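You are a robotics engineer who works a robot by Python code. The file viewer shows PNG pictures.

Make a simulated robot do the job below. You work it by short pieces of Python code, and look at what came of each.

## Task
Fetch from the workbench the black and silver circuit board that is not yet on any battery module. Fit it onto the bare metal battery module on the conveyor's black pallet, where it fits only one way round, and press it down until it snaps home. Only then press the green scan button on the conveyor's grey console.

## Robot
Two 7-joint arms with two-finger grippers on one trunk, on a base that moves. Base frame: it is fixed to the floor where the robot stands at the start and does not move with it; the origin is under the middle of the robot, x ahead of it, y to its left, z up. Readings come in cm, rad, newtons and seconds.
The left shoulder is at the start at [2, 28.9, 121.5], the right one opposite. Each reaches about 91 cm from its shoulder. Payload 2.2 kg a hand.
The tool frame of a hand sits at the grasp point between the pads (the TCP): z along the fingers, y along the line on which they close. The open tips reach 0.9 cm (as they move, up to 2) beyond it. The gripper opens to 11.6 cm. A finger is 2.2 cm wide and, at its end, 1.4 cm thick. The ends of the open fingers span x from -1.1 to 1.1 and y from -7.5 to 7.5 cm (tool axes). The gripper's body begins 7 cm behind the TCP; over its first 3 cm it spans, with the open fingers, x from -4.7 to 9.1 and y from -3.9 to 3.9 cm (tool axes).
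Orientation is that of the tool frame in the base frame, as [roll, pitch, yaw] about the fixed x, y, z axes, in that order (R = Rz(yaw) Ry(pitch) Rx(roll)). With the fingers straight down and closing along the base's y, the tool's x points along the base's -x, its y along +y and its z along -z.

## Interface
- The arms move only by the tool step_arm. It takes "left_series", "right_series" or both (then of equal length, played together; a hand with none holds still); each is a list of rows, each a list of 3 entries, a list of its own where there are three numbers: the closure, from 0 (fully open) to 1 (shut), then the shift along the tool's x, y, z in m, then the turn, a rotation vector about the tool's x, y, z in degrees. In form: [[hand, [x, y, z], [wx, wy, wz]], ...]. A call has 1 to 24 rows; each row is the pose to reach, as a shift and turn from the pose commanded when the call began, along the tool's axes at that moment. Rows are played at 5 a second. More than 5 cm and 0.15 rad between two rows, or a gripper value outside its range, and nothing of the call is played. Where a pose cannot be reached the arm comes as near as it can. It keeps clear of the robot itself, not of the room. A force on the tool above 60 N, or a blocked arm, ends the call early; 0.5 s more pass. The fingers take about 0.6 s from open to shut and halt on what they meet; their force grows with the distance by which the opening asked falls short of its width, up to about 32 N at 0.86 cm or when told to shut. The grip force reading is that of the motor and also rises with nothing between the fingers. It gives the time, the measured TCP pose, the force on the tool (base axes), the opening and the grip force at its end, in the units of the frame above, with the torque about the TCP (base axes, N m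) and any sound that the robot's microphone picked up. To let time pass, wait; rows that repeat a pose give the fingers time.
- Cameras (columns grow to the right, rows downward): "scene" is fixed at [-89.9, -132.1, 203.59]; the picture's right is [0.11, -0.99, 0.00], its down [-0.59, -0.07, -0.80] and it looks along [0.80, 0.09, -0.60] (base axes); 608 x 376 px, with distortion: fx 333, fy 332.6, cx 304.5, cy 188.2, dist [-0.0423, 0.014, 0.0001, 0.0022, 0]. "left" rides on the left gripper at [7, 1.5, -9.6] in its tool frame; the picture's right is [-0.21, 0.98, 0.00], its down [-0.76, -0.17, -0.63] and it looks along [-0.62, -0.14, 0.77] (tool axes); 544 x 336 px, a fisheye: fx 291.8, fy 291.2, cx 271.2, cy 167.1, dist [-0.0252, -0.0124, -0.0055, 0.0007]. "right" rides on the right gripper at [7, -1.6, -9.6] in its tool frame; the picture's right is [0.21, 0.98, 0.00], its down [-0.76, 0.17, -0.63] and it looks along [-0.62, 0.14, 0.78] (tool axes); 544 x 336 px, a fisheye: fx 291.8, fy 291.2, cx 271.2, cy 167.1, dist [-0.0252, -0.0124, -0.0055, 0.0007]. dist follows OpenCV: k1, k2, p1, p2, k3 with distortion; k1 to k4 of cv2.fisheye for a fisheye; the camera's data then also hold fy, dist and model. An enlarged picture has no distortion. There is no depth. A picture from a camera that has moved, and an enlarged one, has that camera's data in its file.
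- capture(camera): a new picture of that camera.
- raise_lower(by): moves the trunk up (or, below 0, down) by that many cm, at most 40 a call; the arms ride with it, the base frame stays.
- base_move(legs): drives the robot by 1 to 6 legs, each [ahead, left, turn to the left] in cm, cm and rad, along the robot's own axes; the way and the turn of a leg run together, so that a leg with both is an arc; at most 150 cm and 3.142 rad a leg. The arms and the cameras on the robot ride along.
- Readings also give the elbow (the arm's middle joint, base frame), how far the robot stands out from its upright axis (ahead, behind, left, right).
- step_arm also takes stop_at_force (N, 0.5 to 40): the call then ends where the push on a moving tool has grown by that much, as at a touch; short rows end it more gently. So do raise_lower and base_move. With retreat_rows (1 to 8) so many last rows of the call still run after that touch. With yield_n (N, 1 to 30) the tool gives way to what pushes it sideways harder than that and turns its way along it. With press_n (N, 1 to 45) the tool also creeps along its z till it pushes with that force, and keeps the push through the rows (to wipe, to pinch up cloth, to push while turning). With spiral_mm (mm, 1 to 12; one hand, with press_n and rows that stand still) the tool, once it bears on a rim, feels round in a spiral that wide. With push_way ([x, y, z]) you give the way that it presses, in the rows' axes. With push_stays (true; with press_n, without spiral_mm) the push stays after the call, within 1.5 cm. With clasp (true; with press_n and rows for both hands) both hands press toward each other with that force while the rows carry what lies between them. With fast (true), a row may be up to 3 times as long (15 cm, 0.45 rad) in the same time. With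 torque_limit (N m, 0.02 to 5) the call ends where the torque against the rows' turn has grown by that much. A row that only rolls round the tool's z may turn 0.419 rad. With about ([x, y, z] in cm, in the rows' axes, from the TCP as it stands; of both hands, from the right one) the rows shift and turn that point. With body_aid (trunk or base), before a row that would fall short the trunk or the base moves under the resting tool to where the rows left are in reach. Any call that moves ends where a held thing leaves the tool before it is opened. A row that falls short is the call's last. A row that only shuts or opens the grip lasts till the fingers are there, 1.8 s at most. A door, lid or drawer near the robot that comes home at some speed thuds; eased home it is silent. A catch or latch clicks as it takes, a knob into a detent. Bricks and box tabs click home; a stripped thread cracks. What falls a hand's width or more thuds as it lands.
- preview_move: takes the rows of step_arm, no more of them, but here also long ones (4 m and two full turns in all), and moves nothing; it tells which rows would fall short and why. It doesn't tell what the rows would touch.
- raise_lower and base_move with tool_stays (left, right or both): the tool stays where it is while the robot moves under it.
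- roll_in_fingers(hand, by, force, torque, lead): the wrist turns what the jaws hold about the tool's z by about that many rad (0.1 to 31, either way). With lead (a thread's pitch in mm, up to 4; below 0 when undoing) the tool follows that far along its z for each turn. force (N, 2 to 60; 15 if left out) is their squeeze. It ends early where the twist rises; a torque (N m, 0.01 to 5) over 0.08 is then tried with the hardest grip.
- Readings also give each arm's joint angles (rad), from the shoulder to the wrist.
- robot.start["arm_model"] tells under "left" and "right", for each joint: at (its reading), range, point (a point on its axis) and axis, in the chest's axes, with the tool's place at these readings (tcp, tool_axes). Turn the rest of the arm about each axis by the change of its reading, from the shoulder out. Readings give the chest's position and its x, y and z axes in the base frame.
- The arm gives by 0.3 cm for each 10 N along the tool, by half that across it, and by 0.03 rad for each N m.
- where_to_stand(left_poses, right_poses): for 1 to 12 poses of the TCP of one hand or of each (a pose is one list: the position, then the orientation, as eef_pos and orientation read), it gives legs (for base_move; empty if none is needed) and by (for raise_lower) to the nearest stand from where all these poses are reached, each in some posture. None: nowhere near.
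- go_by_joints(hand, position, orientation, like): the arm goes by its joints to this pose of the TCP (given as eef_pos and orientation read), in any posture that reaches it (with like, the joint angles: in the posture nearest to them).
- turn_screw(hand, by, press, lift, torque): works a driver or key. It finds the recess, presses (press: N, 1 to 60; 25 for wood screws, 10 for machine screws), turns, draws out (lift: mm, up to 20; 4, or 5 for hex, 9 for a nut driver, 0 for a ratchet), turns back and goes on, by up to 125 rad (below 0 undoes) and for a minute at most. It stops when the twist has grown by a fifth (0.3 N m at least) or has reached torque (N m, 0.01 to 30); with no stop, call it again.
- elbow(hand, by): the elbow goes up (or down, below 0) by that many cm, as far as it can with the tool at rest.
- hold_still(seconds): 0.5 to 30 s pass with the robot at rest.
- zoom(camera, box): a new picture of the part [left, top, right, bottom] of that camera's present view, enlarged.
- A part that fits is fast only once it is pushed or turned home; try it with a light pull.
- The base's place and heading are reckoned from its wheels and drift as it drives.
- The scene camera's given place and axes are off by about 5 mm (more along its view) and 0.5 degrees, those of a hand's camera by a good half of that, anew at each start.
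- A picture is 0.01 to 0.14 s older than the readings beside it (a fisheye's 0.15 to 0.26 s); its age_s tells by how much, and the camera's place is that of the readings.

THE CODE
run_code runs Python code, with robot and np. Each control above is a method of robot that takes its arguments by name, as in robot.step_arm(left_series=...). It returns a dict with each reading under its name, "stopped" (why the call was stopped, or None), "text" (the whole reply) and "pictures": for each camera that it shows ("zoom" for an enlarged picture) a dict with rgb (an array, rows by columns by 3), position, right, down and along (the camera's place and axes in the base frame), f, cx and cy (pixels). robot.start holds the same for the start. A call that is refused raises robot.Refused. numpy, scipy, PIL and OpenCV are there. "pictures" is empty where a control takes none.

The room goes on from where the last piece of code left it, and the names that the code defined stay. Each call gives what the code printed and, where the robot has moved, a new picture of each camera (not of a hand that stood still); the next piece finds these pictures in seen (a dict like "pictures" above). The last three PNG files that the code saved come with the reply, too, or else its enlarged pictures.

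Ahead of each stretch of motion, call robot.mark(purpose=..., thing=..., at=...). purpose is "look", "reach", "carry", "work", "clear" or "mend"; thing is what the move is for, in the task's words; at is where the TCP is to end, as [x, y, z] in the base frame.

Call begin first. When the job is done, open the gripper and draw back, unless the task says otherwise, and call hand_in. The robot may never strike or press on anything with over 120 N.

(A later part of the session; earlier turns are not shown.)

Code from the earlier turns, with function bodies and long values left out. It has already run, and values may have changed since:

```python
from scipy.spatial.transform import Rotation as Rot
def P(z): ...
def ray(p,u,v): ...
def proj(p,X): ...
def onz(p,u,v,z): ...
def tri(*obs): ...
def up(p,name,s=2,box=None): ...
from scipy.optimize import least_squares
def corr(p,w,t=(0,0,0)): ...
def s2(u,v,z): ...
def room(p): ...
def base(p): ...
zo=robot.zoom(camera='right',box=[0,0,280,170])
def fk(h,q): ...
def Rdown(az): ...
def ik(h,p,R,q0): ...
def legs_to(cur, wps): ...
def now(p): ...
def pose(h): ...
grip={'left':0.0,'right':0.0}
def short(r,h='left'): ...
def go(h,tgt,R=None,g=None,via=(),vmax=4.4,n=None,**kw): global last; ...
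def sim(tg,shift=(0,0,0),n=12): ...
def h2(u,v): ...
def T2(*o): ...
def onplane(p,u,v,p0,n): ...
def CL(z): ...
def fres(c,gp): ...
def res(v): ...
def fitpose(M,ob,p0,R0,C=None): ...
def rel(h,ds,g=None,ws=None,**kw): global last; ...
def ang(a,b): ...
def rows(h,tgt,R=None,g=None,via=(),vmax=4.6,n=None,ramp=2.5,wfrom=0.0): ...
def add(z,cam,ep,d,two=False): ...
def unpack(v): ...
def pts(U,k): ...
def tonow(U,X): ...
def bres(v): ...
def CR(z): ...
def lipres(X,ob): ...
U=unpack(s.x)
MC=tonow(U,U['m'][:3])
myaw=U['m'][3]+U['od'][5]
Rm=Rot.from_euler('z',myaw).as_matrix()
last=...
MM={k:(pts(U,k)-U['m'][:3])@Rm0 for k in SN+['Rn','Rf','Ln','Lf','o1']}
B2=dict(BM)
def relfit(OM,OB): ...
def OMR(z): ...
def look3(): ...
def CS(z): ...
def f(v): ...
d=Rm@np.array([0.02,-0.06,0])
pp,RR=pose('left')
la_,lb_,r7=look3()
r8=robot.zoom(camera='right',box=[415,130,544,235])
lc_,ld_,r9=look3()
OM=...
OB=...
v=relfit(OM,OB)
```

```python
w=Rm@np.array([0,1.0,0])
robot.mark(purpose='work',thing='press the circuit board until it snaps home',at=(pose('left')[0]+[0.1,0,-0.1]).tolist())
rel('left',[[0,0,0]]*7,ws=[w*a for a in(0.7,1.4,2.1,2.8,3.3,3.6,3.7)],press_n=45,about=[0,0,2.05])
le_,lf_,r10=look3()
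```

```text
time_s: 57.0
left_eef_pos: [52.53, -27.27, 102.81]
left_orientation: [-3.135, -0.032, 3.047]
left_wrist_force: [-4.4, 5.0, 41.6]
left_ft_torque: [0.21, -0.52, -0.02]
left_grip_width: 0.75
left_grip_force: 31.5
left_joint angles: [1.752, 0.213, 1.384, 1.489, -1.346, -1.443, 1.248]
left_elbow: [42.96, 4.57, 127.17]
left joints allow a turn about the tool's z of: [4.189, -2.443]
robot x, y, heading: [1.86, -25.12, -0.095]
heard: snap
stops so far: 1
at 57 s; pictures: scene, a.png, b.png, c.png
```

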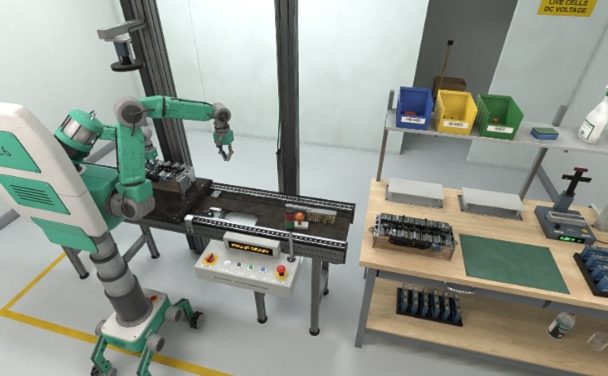

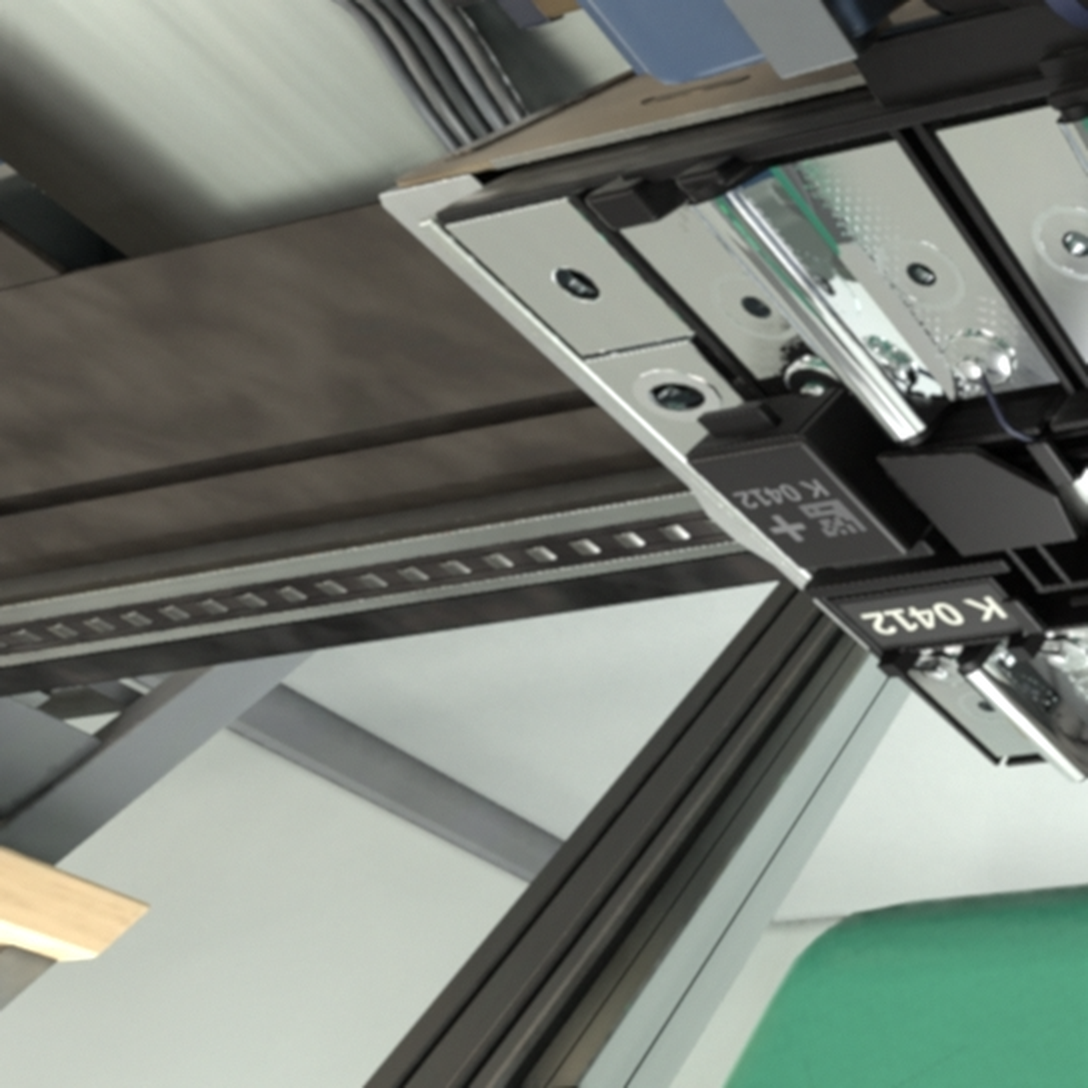

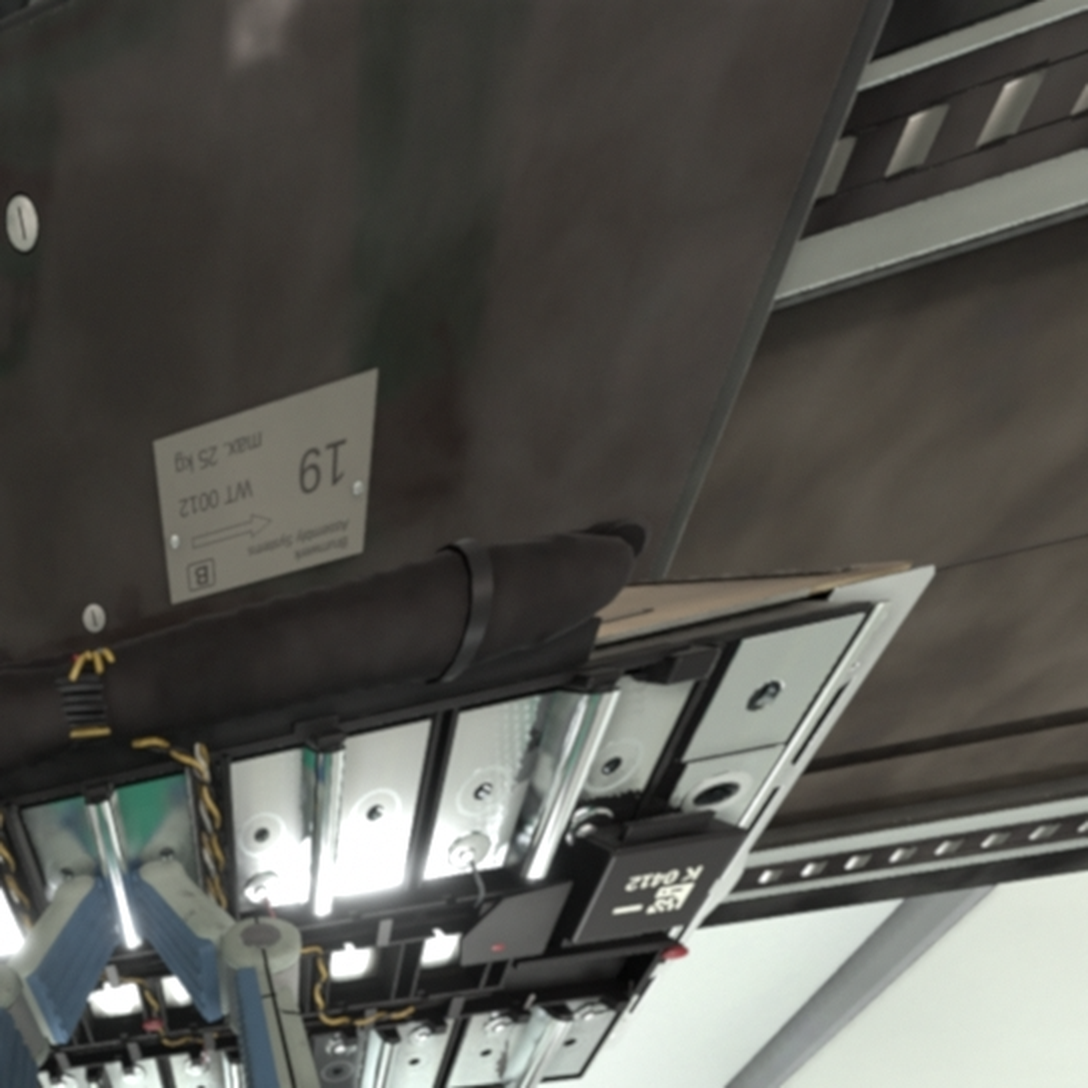

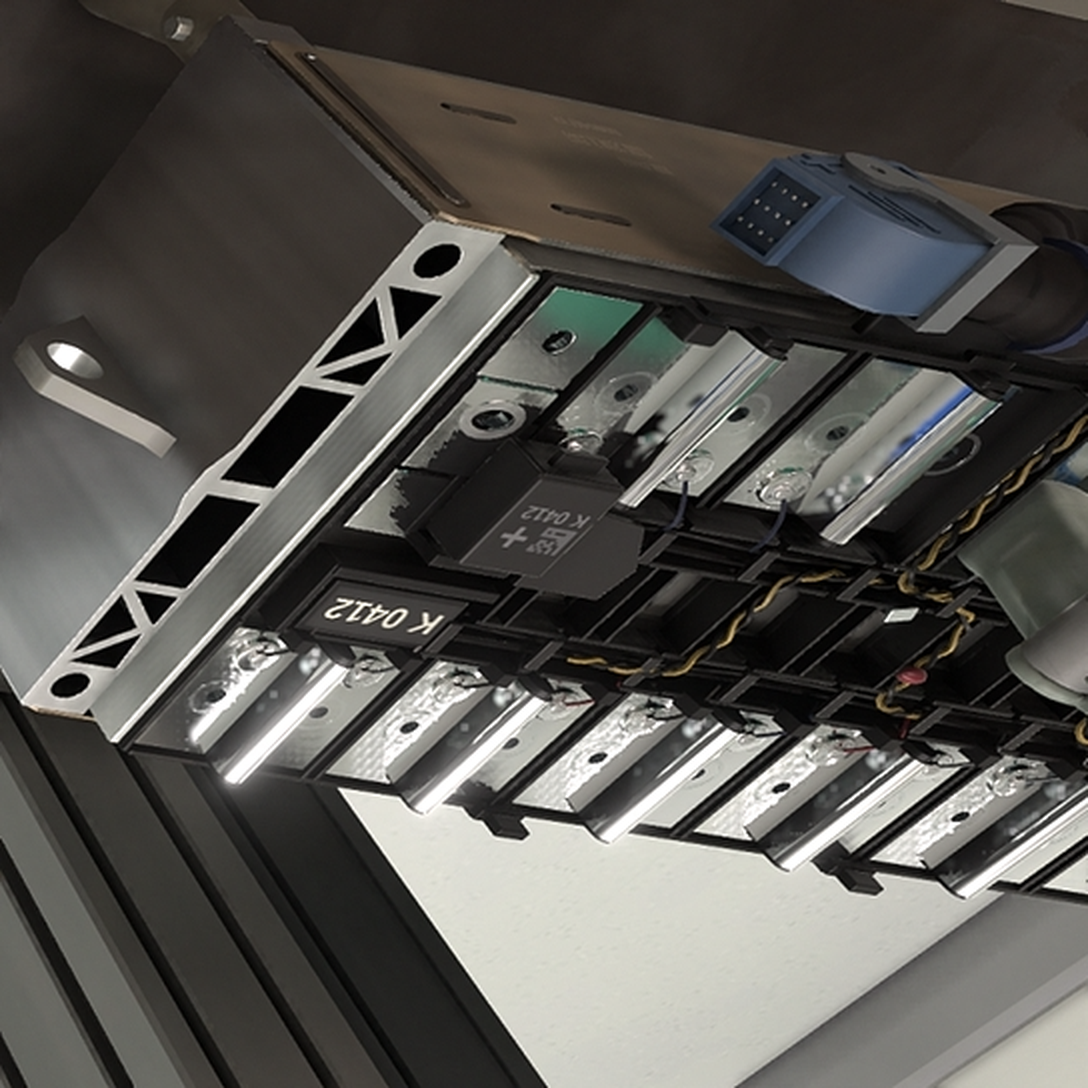

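```python
robot.mark(purpose='work',thing='light pull to check the circuit board',at=(pose('left')[0]+[0,0,0.1]).tolist())
rel('left',[[0,0,z] for z in(0.12,0.25,0.35)],ws=[-w*a for a in(0.8,1.6,2.2)],about=[0,0,2.05])
```

```text
time_s: 58.1
left_eef_pos: [52.5, -27.27, 102.81]
left_orientation: [-3.135, -0.018, 3.048]
left_wrist_force: [-1.0, 4.1, 32.7]
left_ft_torque: [0.04, -0.05, -0.03]
left_grip_width: 0.75
left_grip_force: 31.8
left_joint angles: [1.761, 0.218, 1.377, 1.511, -1.356, -1.431, 1.265]
left_elbow: [42.95, 4.65, 127.55]
left joints allow a turn about the tool's z of: [4.189, -1.745]
robot x, y, heading: [1.87, -25.12, -0.095]
stops so far: 1
at 58 s; pictures: scene
```

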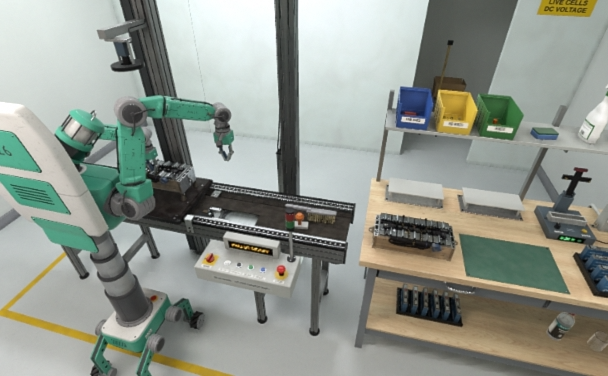

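```python
rel('left',[[0,0,z] for z in(0.4,0.85,1.25,1.55,1.7)])
r11=robot.zoom(camera='right',box=[418,142,500,222]);up(P(r11),'c.png',2)
```

```text
time_s: 59.4
left_eef_pos: [52.51, -27.28, 102.82]
left_orientation: [-3.141, -0.021, 3.048]
left_wrist_force: [0.4, 0.8, 1.0]
left_ft_torque: [-0.05, -0.22, -0.02]
left_grip_width: 0.75
left_grip_force: 32.0
left_joint angles: [1.773, 0.218, 1.368, 1.524, -1.346, -1.429, 1.274]
left_elbow: [42.83, 5.03, 128.39]
left joints allow a turn about the tool's z of: [4.189, -1.745]
robot x, y, heading: [1.87, -25.12, -0.095]
stops so far: 1
at 59 s; pictures: scene, c.png
```

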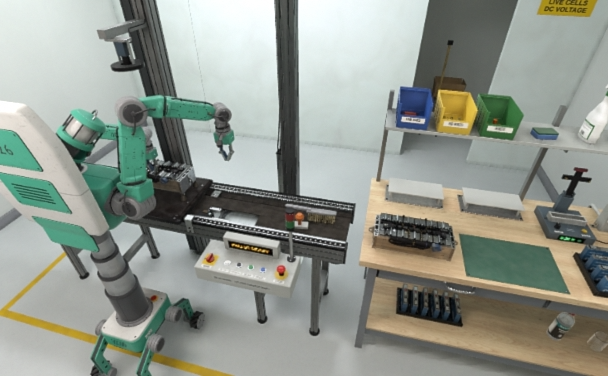

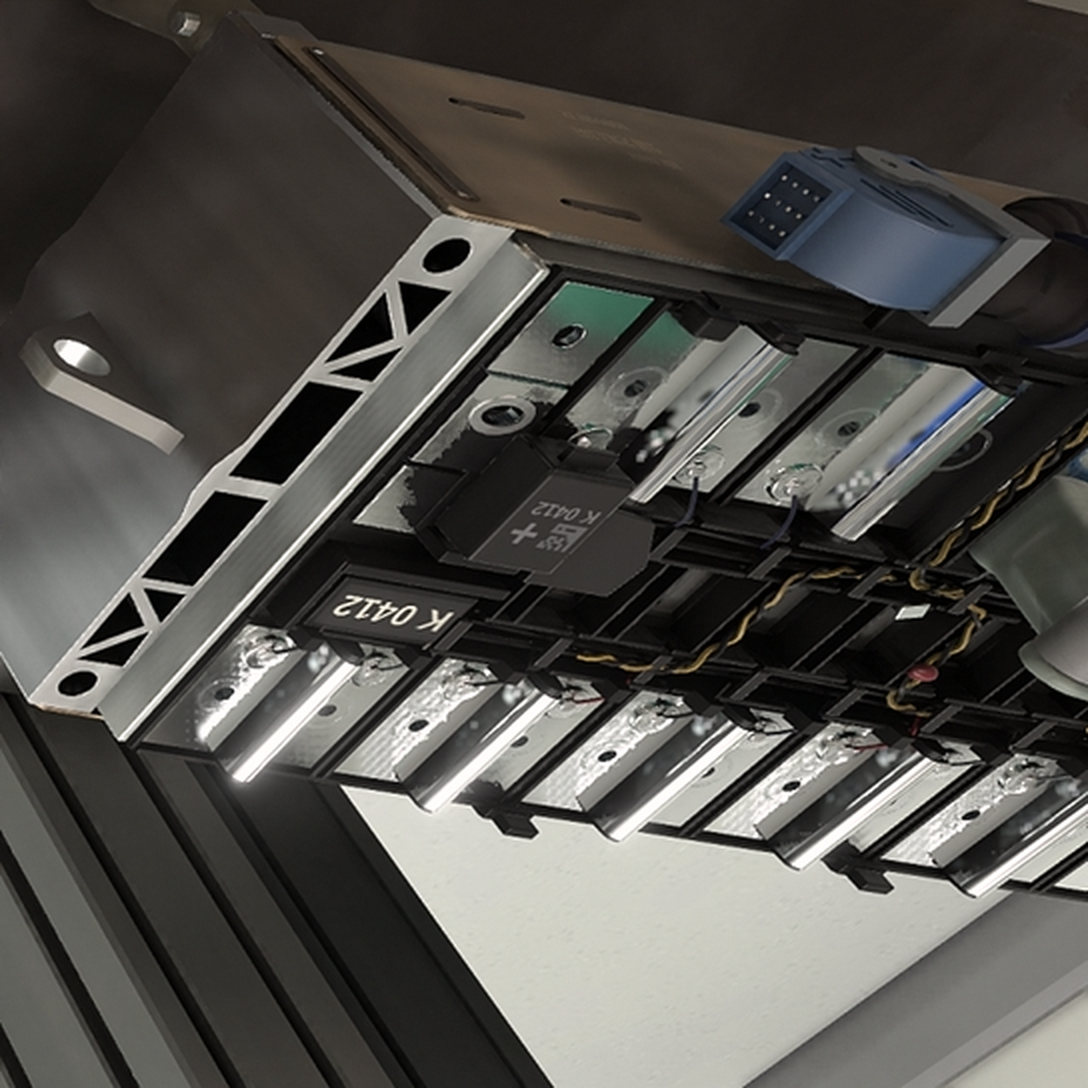

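```python
rel('left',[[0,0,z] for z in(0.25,0.5,0.6)],ws=[-w*a for a in(0.3,0.6,0.6)],stop_at_force=13)
r12=robot.zoom(camera='right',box=[418,142,500,222]);up(P(r12),'c.png',2)
r13=robot.zoom(camera='right',box=[60,0,460,60]);up(P(r13),'a.png',2)
s13=robot.zoom(camera='scene',box=[205,232,295,288]);up(P(s13),'b.png',2)
```

```text
time_s: 60.2
left_eef_pos: [52.51, -27.28, 102.83]
left_orientation: [3.14, -0.021, 3.048]
left_wrist_force: [0.2, -0.3, -10.7]
left_ft_torque: [-0.07, -0.1, -0.03]
left_grip_width: 0.75
left_grip_force: 31.8
left_joint angles: [1.777, 0.218, 1.367, 1.527, -1.344, -1.428, 1.276]
left_elbow: [42.97, 5.02, 128.41]
left joints allow a turn about the tool's z of: [4.189, -1.745]
robot x, y, heading: [1.86, -25.12, -0.095]
stops so far: 1
at 60 s; pictures: scene, c.png, a.png, b.png
```

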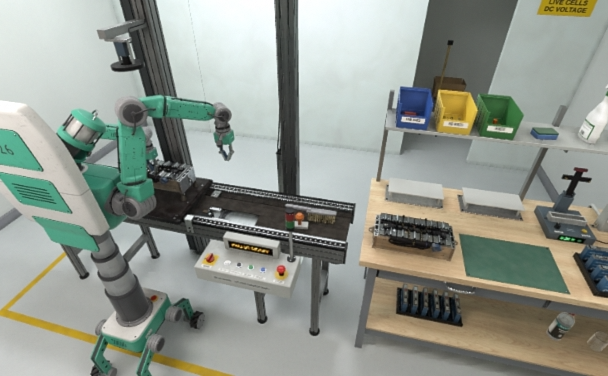

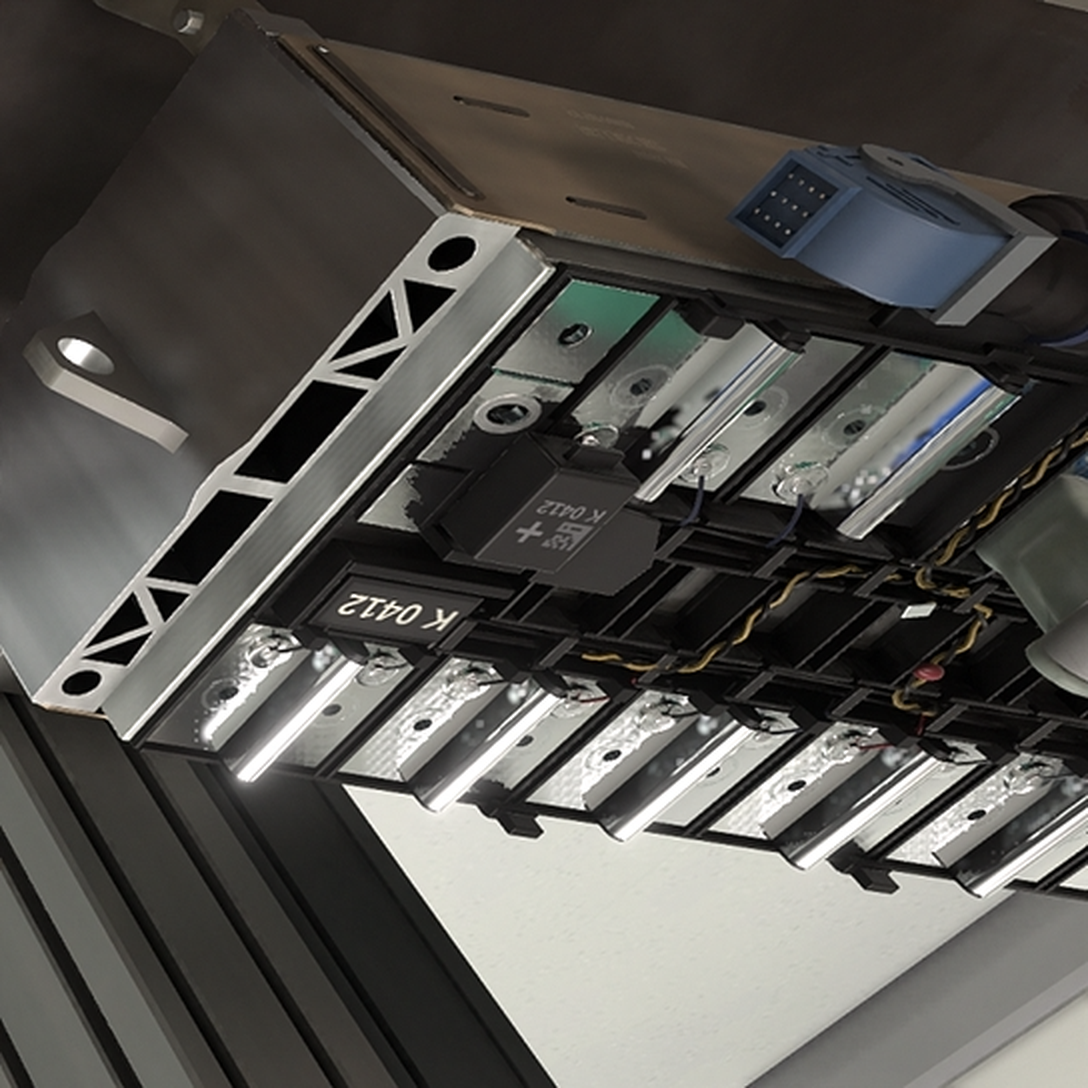

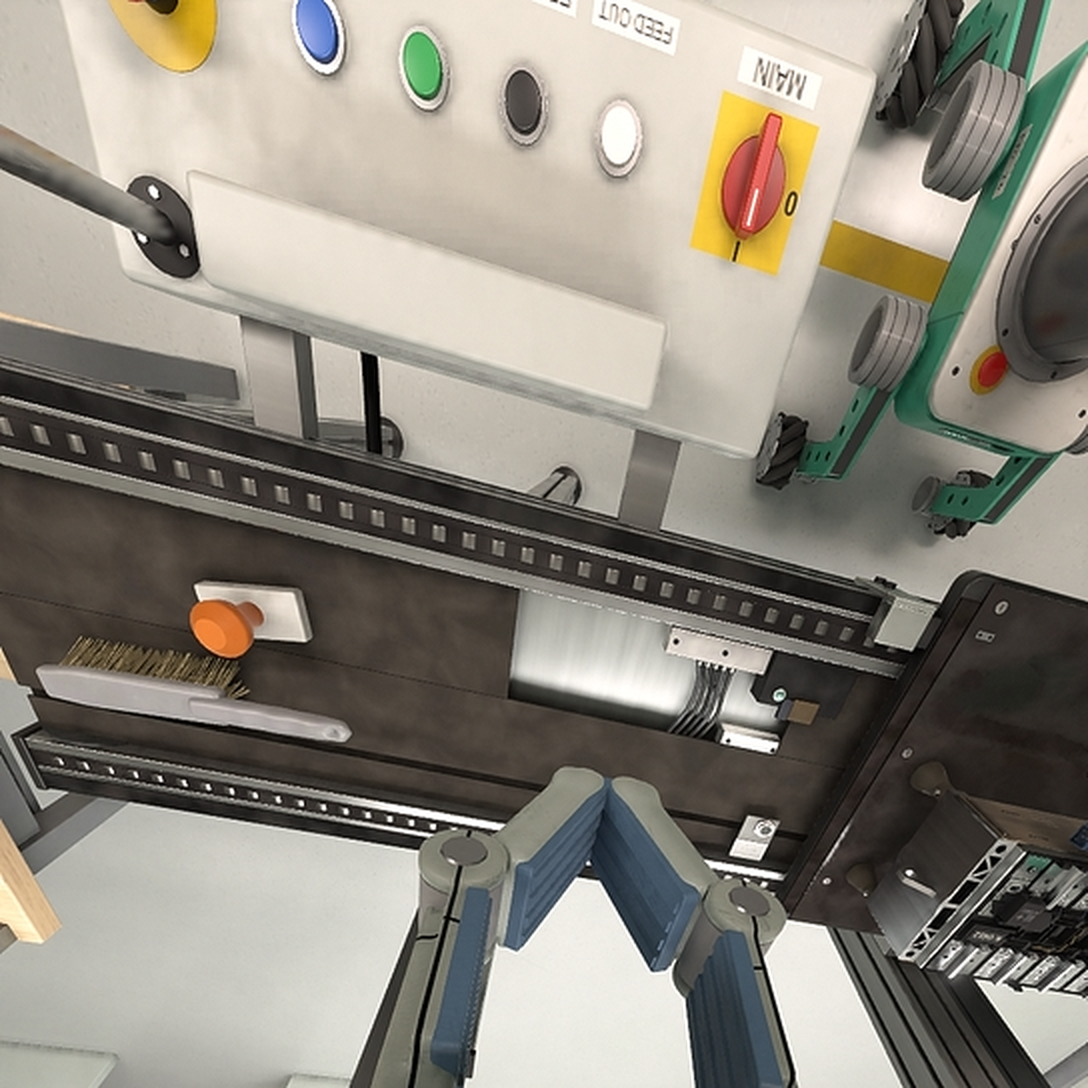

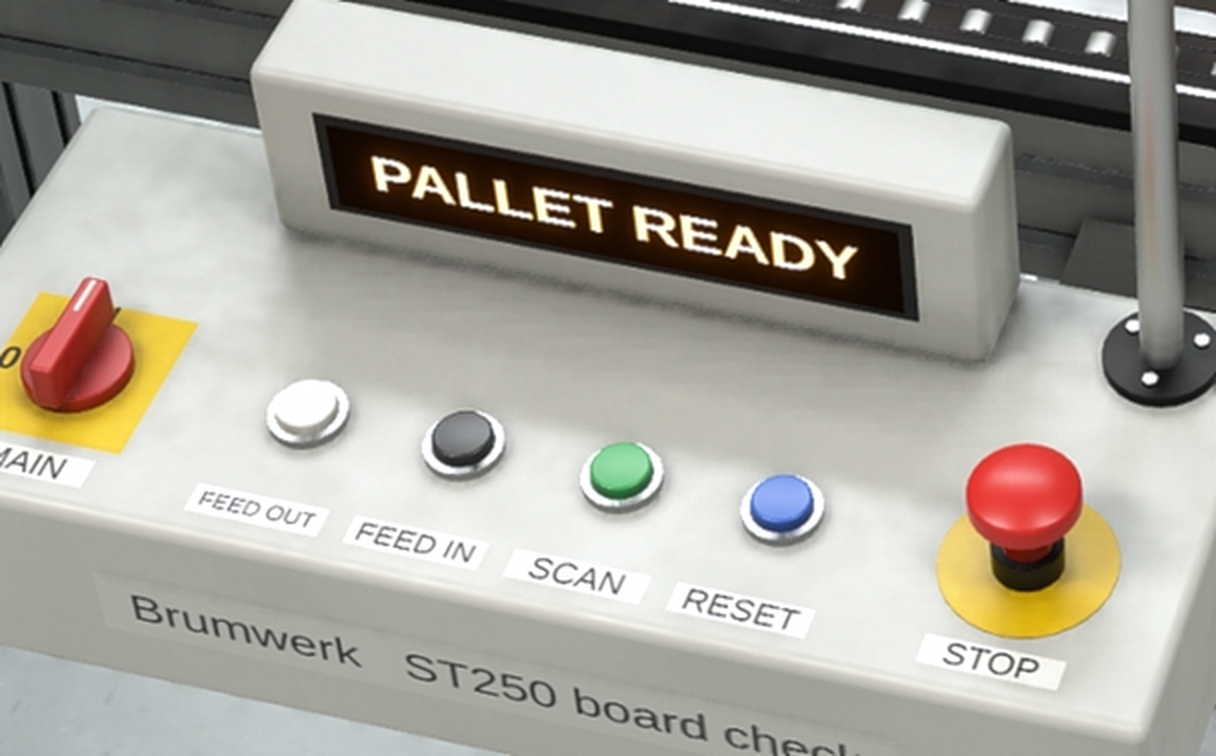

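```python
def nowcam(q):
    q=dict(q);R=Rot.from_rotvec(U['od'][3:]);q['position']=tonow(U,np.array(q['position']))
    for k in('right','down','along'): q[k]=R.apply(np.array(q[k]))
    return q
for nm,a_,b_,c_ in [('white',(618,134),(317,78),(306,405)),('black',(523,102),(256,42),(463,434)),('green',(422,66),(188,2),(621,467))]:
    print(nm,tri((CR(r13),*h2(*a_)),(nowcam(CR(zo)),*b_)),tri((CR(r13),*h2(*a_)),(nowcam(CS(s13)),*h2(*c_))))
GB=onz(CR(r13),*h2(422,66),81.6);print(GB,'tower',onz(CR(r13),*h2(165,228),81))
TR=GB+[0,0,2.05+3.0];RRt=Rdown(myaw)
pr,Rr0=pose('right')
rr=rows('right',TR,RRt,via=[TR+[0,2,22]]);print(len(rr))
q=np.array(last['right_joint angles']);Cx=np.array(last['chest axes']);cp=np.array(last['chest position'])
for r_ in rr:
    p=pr+Rr0@np.array(r_[1])*100
    q,e=ik('right',Cx@(p-cp),Cx@RRt,q);print(p,q,cp+fk('right',q)[2][3]@Cx)
print(robot.preview_move(right_series=rr)['text'])
```

```text
white (array([  9.814, -82.489,  81.009]), array([0.042, 0.042])) (array([  9.921, -82.297,  81.84 ]), array([0.203, 0.203]))
black (array([  9.263, -88.491,  80.947]), array([0.005, 0.005])) (array([  9.448, -88.229,  81.862]), array([0.175, 0.175]))
green (array([  8.678, -94.587,  80.903]), array([0.004, 0.004])) (array([  8.865, -94.198,  81.84 ]), array([0.201, 0.201]))
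[  8.88  -94.433  81.6  ] tower [  17.106 -112.39    81.   ]
14
[ 31.4   -81.65  126.462] [ 2.94  -0.007 -0.754  1.804  0.155 -1.198 -0.801] [ 10.841 -56.573 156.588]
[ 29.141 -82.741 124.57 ] [ 2.96   0.017 -0.787  1.87   0.13  -1.134 -0.837] [  9.956 -57.421 156.733]
[ 26.1   -84.228 121.818] [ 2.967  0.044 -0.852  1.95   0.12  -1.046 -0.91 ] [  9.44  -58.508 156.724]
[ 23.19  -85.677 118.907] [ 2.967  0.085 -0.917  2.016  0.109 -0.955 -0.981] [  9.093 -60.078 156.554]
[ 20.437 -87.078 115.826] [ 2.967  0.143 -0.975  2.068  0.088 -0.859 -1.04 ] [  8.657 -62.252 156.185]
[ 17.874 -88.418 112.559] [ 2.967  0.218 -1.029  2.106  0.059 -0.76  -1.087] [  8.126 -64.941 155.524]
[ 15.538 -89.683 109.098] [ 2.962  0.305 -1.078  2.129  0.031 -0.661 -1.129] [  7.659 -67.97  154.469]
[ 13.477 -90.854 105.437] [ 2.953  0.402 -1.121  2.137  0.007 -0.563 -1.167] [  7.252 -71.233 152.944]
[ 11.74  -91.912 101.578] [ 2.937  0.508 -1.153  2.128 -0.013 -0.469 -1.199] [  6.905 -74.592 150.9  ]
[ 10.378 -92.833  97.538] [ 2.914  0.621 -1.171  2.105 -0.03  -0.381 -1.222] [  6.645 -77.885 148.327]
[  9.438 -93.597  93.348] [ 2.879  0.736 -1.169  2.067 -0.043 -0.302 -1.237] [  6.529 -80.943 145.262]
[  8.951 -94.186  89.054] [ 2.825  0.85  -1.141  2.016 -0.055 -0.233 -1.241] [  6.624 -83.624 141.785]
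[  8.881 -94.397  87.039] [ 2.791  0.901 -1.117  1.988 -0.06  -0.205 -1.239] [  6.756 -84.71  140.059]
[  8.88  -94.433  86.65 ] [ 2.783  0.911 -1.111  1.982 -0.06  -0.2   -1.238] [  6.789 -84.907 139.721]
every row is in reach
at 60 s; pictures: scene
```

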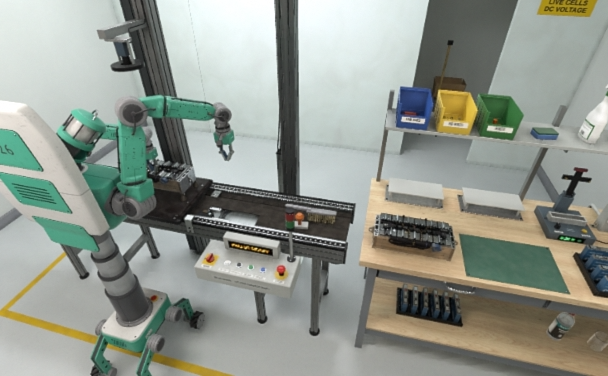

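```python
TL=[36,-9,117]
robot.mark(purpose='clear',thing='circuit board',at=TL)
rel('left',[[0,0,-0.5],[0,0,-0.5]],g=[1.0,0.87])
pp,RR=pose('left')
rr=rows('right',TR,RRt,via=[TR+[0,2,22]])
rs=rows('left',TL,Rdown(myaw),0.0,via=[pp+[0,0,14]],n=len(rr))
for i,r_ in enumerate(rs): r_[0]=float(0.87*np.clip(1-(i-1)/(len(rs)-4),0,1))
if last['left_grip_width']>1.0:
    robot.mark(purpose='reach',thing='green scan button',at=TR.tolist())
    last=robot.step_arm(left_series=rs,right_series=rr);grip['left']=0.0;print(last['text'])
    r14=robot.zoom(camera='right',box=[170,0,380,190]);up(P(r14),'a.png',2)
    l14=robot.zoom(camera='left',box=[20,60,330,300]);up(P(l14),'b.png',2)
    s14=robot.zoom(camera='scene',box=[130,145,210,200]);up(P(s14),'c.png',2)
```

```text
time_s: 61.1
left_eef_pos: [52.56, -27.25, 102.86]
left_orientation: [3.14, -0.015, 3.048]
left_wrist_force: [0.5, -0.1, 2.6]
left_ft_torque: [0.02, -0.01, -0.01]
left_grip_width: 1.39
left_grip_force: 0.1
left_joint angles: [1.765, 0.222, 1.379, 1.525, -1.361, -1.435, 1.278]
left_elbow: [42.75, 5.11, 127.77]
left joints allow a turn about the tool's z of: [4.189, -1.745]
robot x, y, heading: [1.87, -25.12, -0.095]
stops so far: 1
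time_s: 65.1
left_eef_pos: [36.12, -8.85, 116.64]
left_orientation: [-3.138, 0.001, 3.041]
left_wrist_force: [-0.1, 0.8, 0.5]
left_ft_torque: [0.01, -0.01, 0.02]
left_grip_width: 11.41
left_grip_force: 0.0
left_joint angles: [2.07, 0.796, 1.566, 2.269, -1.079, -1.609, 1.482]
left_elbow: [33.32, 24.95, 134.61]
right_eef_pos: [8.81, -94.42, 86.48]
right_orientation: [3.138, 0.001, 3.042]
right_wrist_force: [0.6, -0.7, 0.2]
right_ft_torque: [0.02, 0.0, -0.01]
right_grip_width: 0.01
right_grip_force: 22.7
right_joint angles: [2.67, 0.867, -1.084, 1.99, 0.422, -0.216, -1.676]
right_elbow: [9.2, -84.18, 139.69]
left joints allow a turn about the tool's z of: [4.538, -2.094]
right joints allow a turn about the tool's z of: [5.411, -2.269]
trunk travel left (down, up): [-35.7, 13.3]
robot x, y, heading: [1.86, -25.12, -0.095]
stands out: [37.1, 30.7, 59.0, 73.3]
chest position: [2.35, -25.13, 121.26]
chest axes: [[0.995, -0.0995, -0.0026], [0.0995, 0.995, 0.0022], [0.0023, -0.0025, 1.0]]
stops so far: 1
at 65 s; pictures: scene, right, left, a.png, b.png, c.png
```

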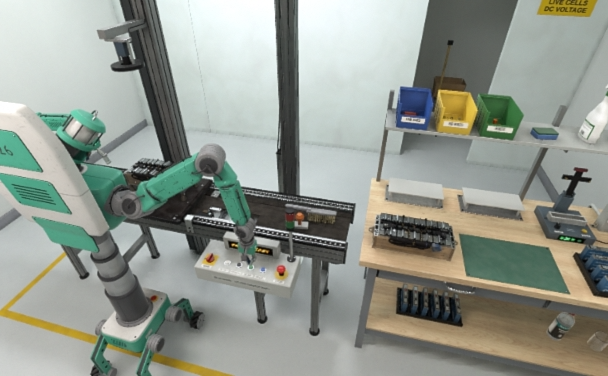

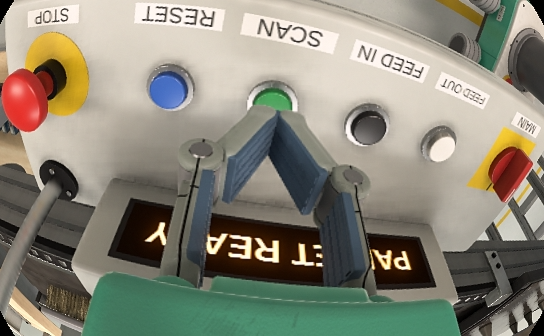

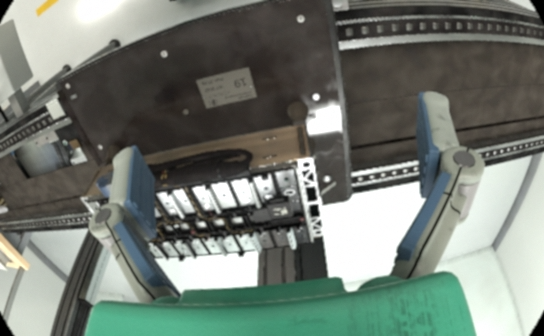

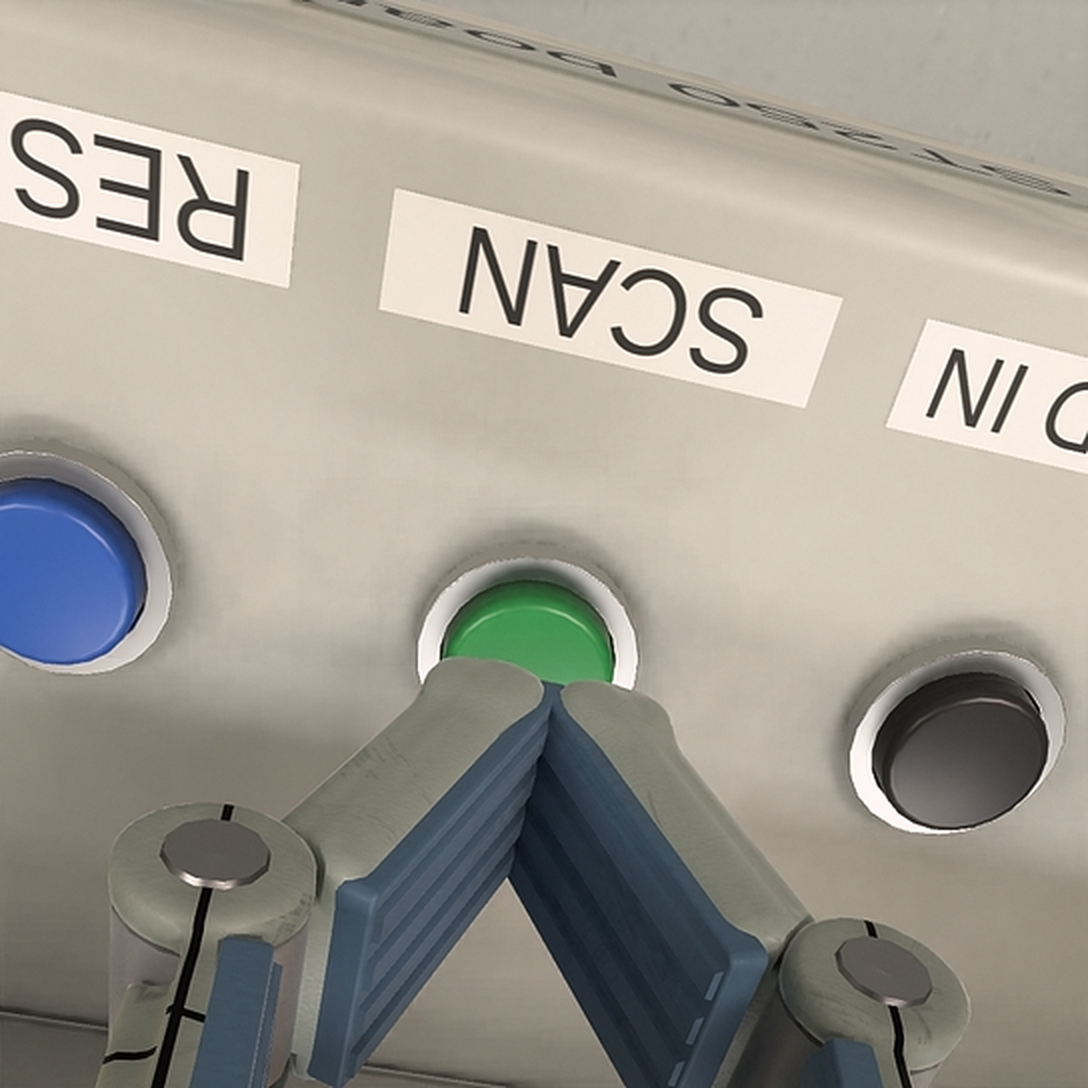

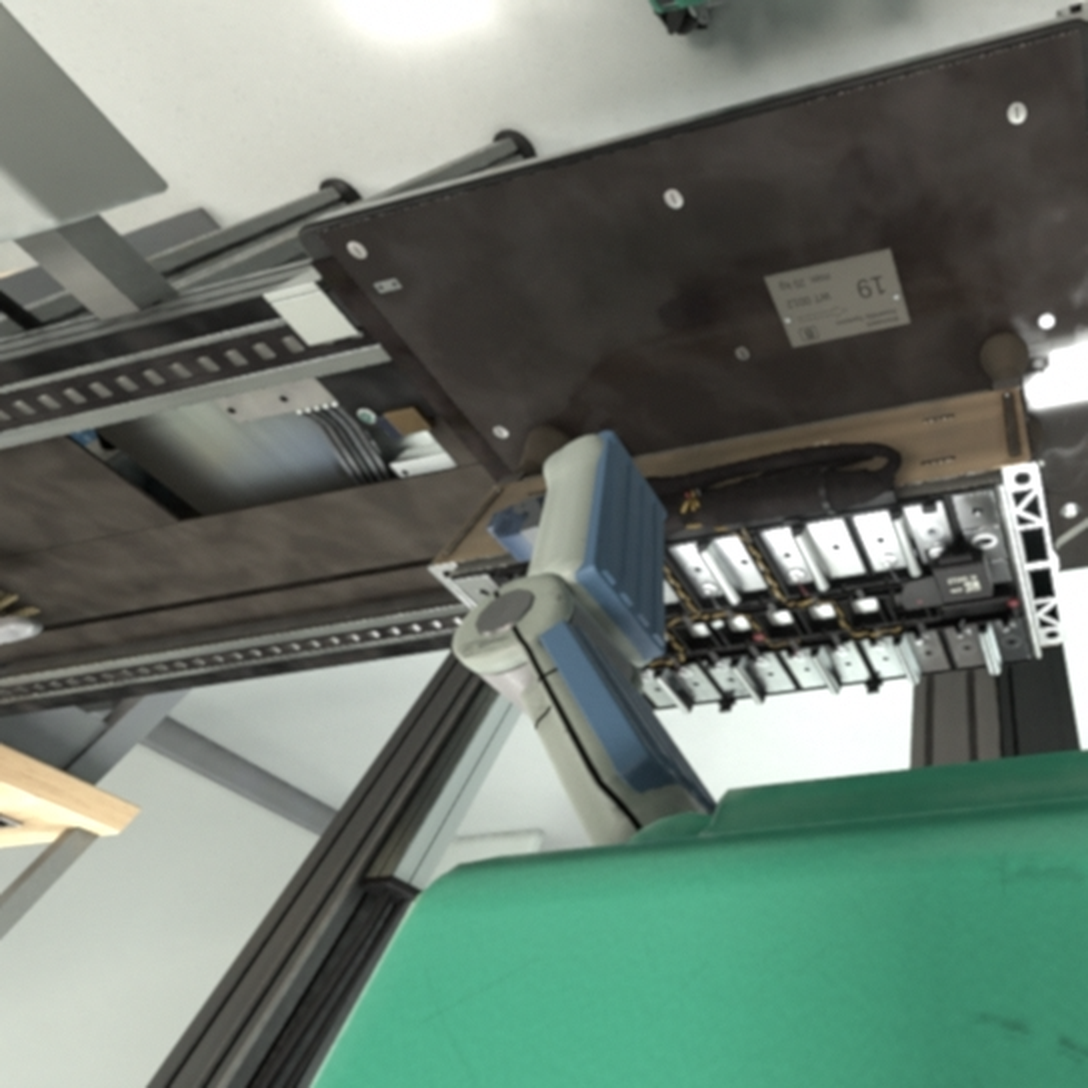

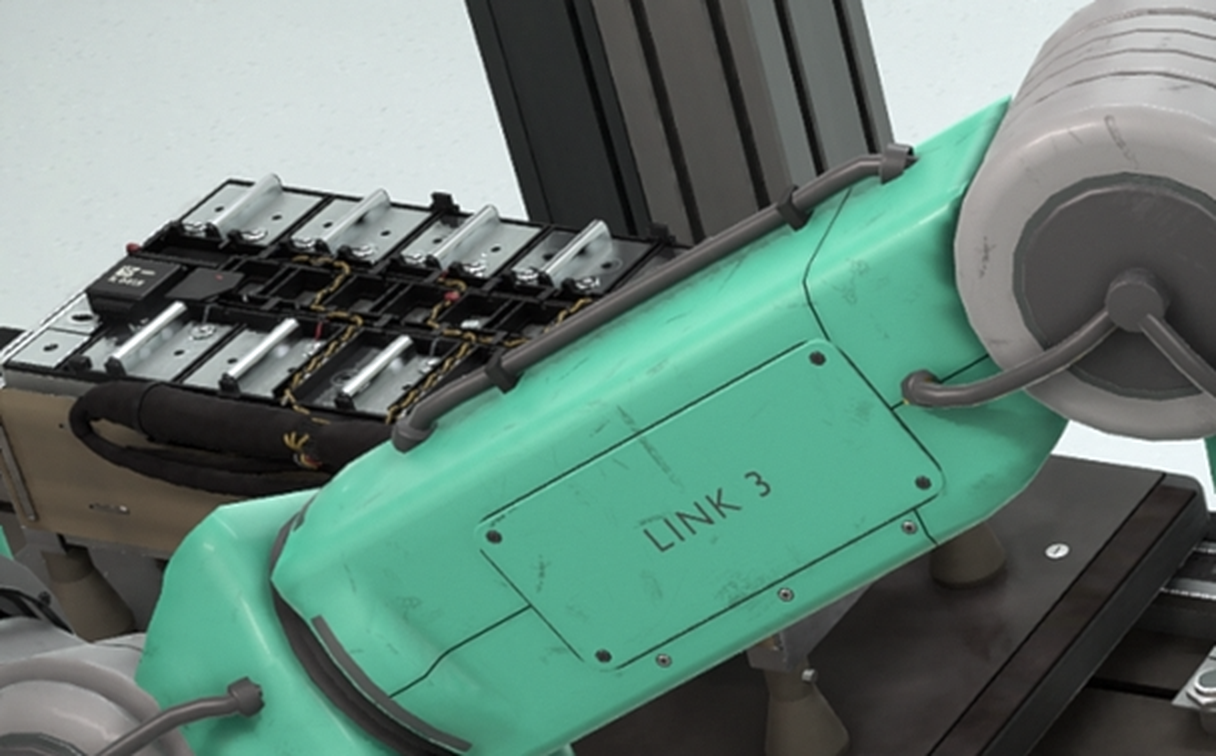

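```python
bk=tri((CR(r14),*h2(967,762)),(CR(r13),*h2(523,102)));bl=tri((CR(r14),*h2(48,583)),(CR(r13),*h2(316,28)));print(bk,bl,(bk[0]+bl[0])/2,pose('right')[0])
l15=robot.zoom(camera='left',box=[235,150,335,260]);up(P(l15),'b.png',2)
```

```text
(array([  9.65 , -88.563,  81.869]), array([0.216, 0.216])) (array([   8.474, -100.336,   82.175]), array([0.087, 0.087])) [  9.062 -94.449  82.022] [  8.81 -94.42  86.48]
at 65 s; pictures: b.png
```

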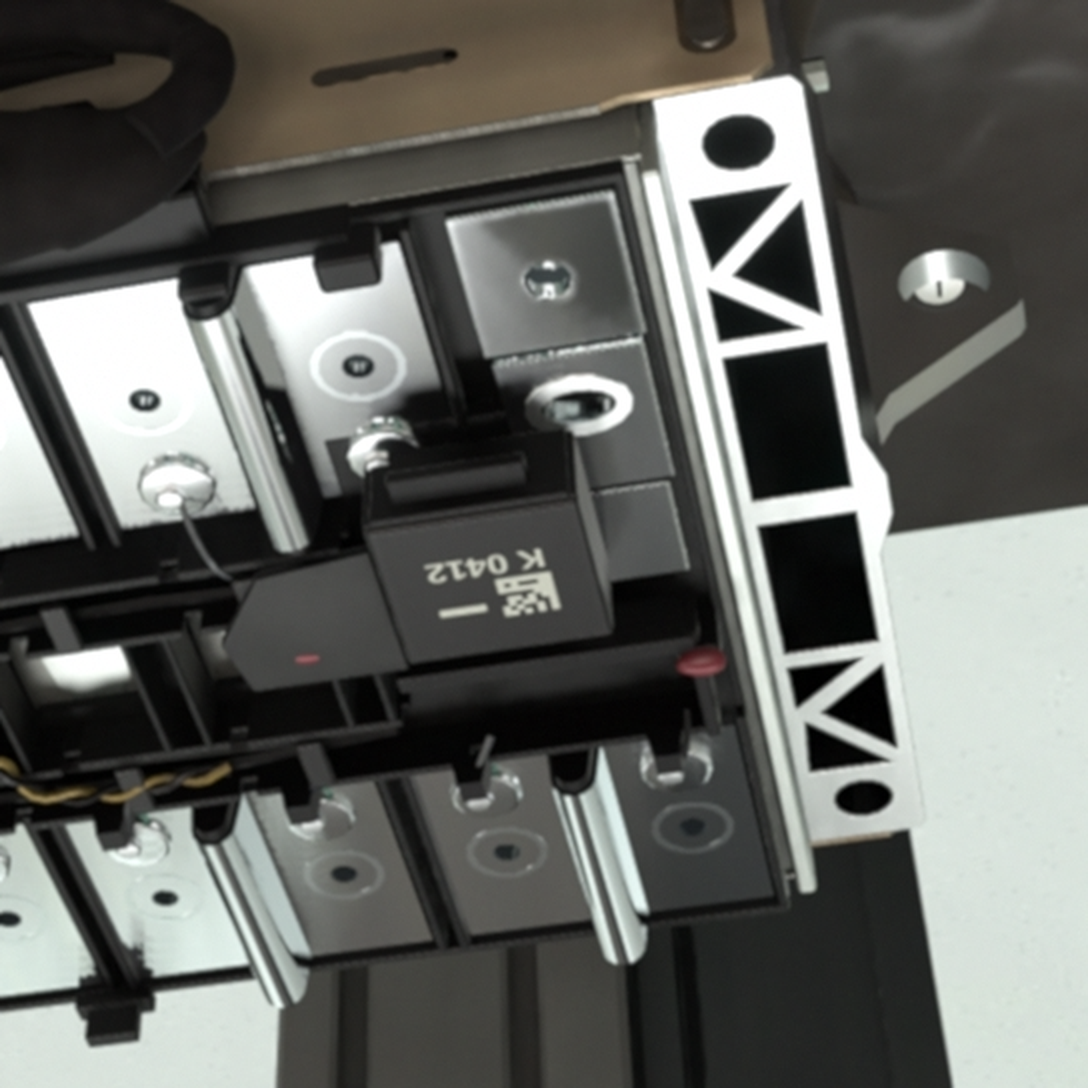

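```python
def f(v):
    q=corr(CL(l15),v[:3]);B=dict(B2);B['n1']=np.array([-6.12,14.66,0.02])
    r=[proj(q,MC+Rm@MM[k])[0]-h2(*uv) for k,uv in {'Ln':(739,142),'Lf':(863,798)}.items()]
    r+=[proj(q,MC+Rm@(B[k]+[0,v[5],v[3] if k[0]=='n' else v[4]]))[0]-h2(*uv) for k,uv in {'n1':(547,279),'n2':(358,366),'n3':(145,400),'f1':(692,827),'f2':(506,852),'f3':(343,875),'f4':(165,898)}.items()]
    return np.concatenate(r)
s_=least_squares(f,[0,0,0,.6,.6,0]);print(s_.x,np.abs(s_.fun).max())
if max(s_.x[3:5])<0.7:
    pr=pose('right')[0];d=np.array([0.2,-0.03,0])
    robot.mark(purpose='work',thing='green scan button',at=(pr+d+[0,0,-3.1]).tolist())
    rel('right',[d+[0,0,z] for z in(-0.5,-1.0,-1.5,-2.0,-2.4,-2.75,-3.05,-3.35,-3.65,-3.95,-4.25,-3.0,-0.5,2.5,4.0)],stop_at_force=10,retreat_rows=4)
    s15=robot.zoom(camera='scene',box=[185,205,345,305]);up(P(s15),'c.png',1.5)
```

```text
[ 0.005  0.006  0.003  0.519  0.506 -0.074] 4.5185123215925955
time_s: 68.9
right_eef_pos: [9.22, -94.32, 91.42]
right_orientation: [3.14, 0.001, 3.04]
right_wrist_force: [-0.7, 0.5, -0.5]
right_ft_torque: [0.0, 0.01, 0.0]
right_grip_width: 0.01
right_grip_force: 22.9
right_joint angles: [2.728, 0.737, -1.145, 2.039, 0.396, -0.305, -1.637]
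right_elbow: [9.67, -81.21, 143.91]
right joints allow a turn about the tool's z of: [5.411, -2.094]
a touch in row 10; it went on from row 12
robot x, y, heading: [1.86, -25.11, -0.095]
heard: click
stops so far: 1
at 69 s; pictures: scene, right, c.png
```

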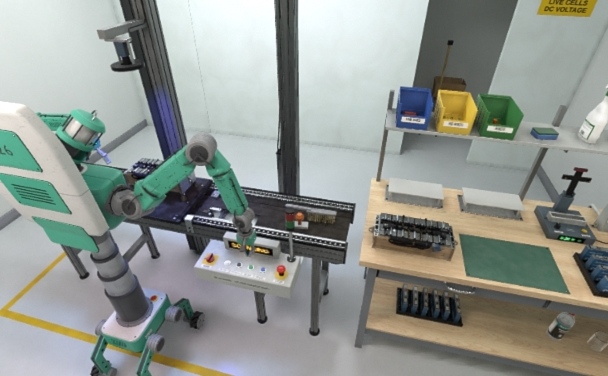

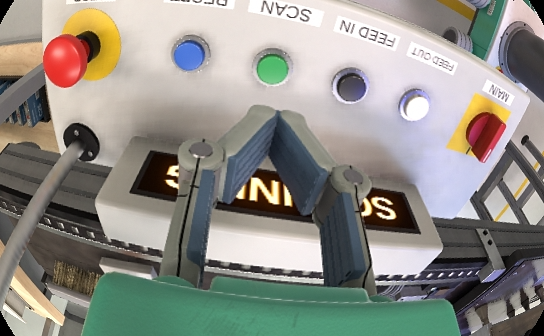

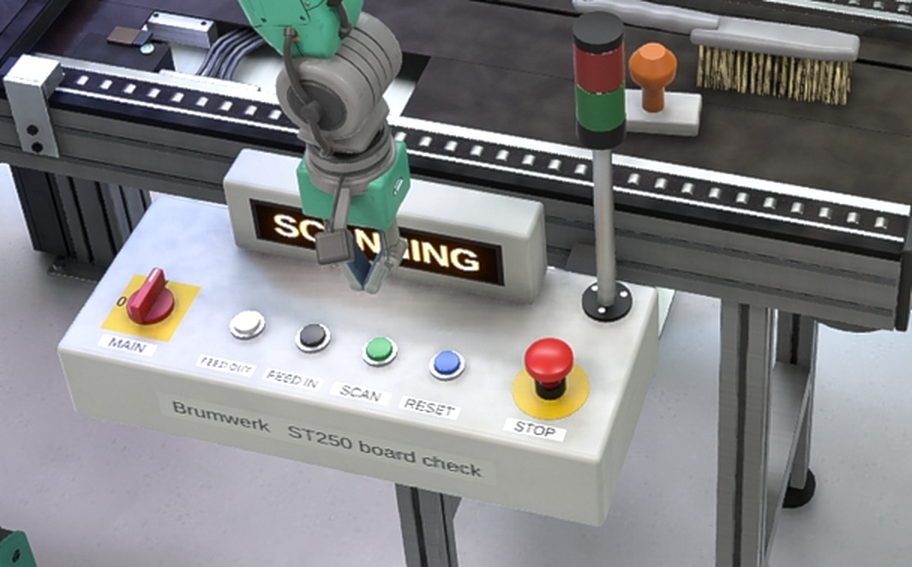

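```python
T=[15,-88,112]
robot.mark(purpose='clear',thing='green scan button',at=T)
go('right',T,RRt,0.0,via=[(9.5,-93.5,102)])
s16=robot.zoom(camera='scene',box=[185,205,345,305]);up(P(s16),'c.png',1.5)
```

```text
time_s: 71.6
left_eef_pos: [36.08, -8.8, 116.66]
left_orientation: [-3.138, 0.001, 3.041]
left_wrist_force: [0.7, 0.6, 0.3]
left_ft_torque: [0.0, -0.02, 0.03]
left_grip_width: 11.41
left_grip_force: 0.2
left_joint angles: [2.073, 0.792, 1.566, 2.269, -1.077, -1.609, 1.485]
left_elbow: [33.36, 24.69, 134.61]
right_eef_pos: [14.83, -88.04, 112.19]
right_orientation: [3.138, -0.003, 3.044]
right_wrist_force: [0.1, 0.6, -0.8]
right_ft_torque: [-0.01, -0.01, -0.01]
right_grip_width: 11.23
right_grip_force: 0.0
right_joint angles: [2.761, 0.099, -1.225, 2.159, 0.457, -0.812, -1.539]
right_elbow: [14.5, -61.76, 154.22]
right joints allow a turn about the tool's z of: [5.236, -1.745]
trunk travel left (down, up): [-35.7, 13.3]
robot x, y, heading: [1.86, -25.12, -0.095]
stands out: [37.1, 30.6, 59.1, 69.1]
chest position: [2.37, -24.98, 121.14]
chest axes: [[0.995, -0.0995, -0.0027], [0.0996, 0.995, 0.0008], [0.0026, -0.001, 1.0]]
stops so far: 1
at 72 s; pictures: scene, right, c.png
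```

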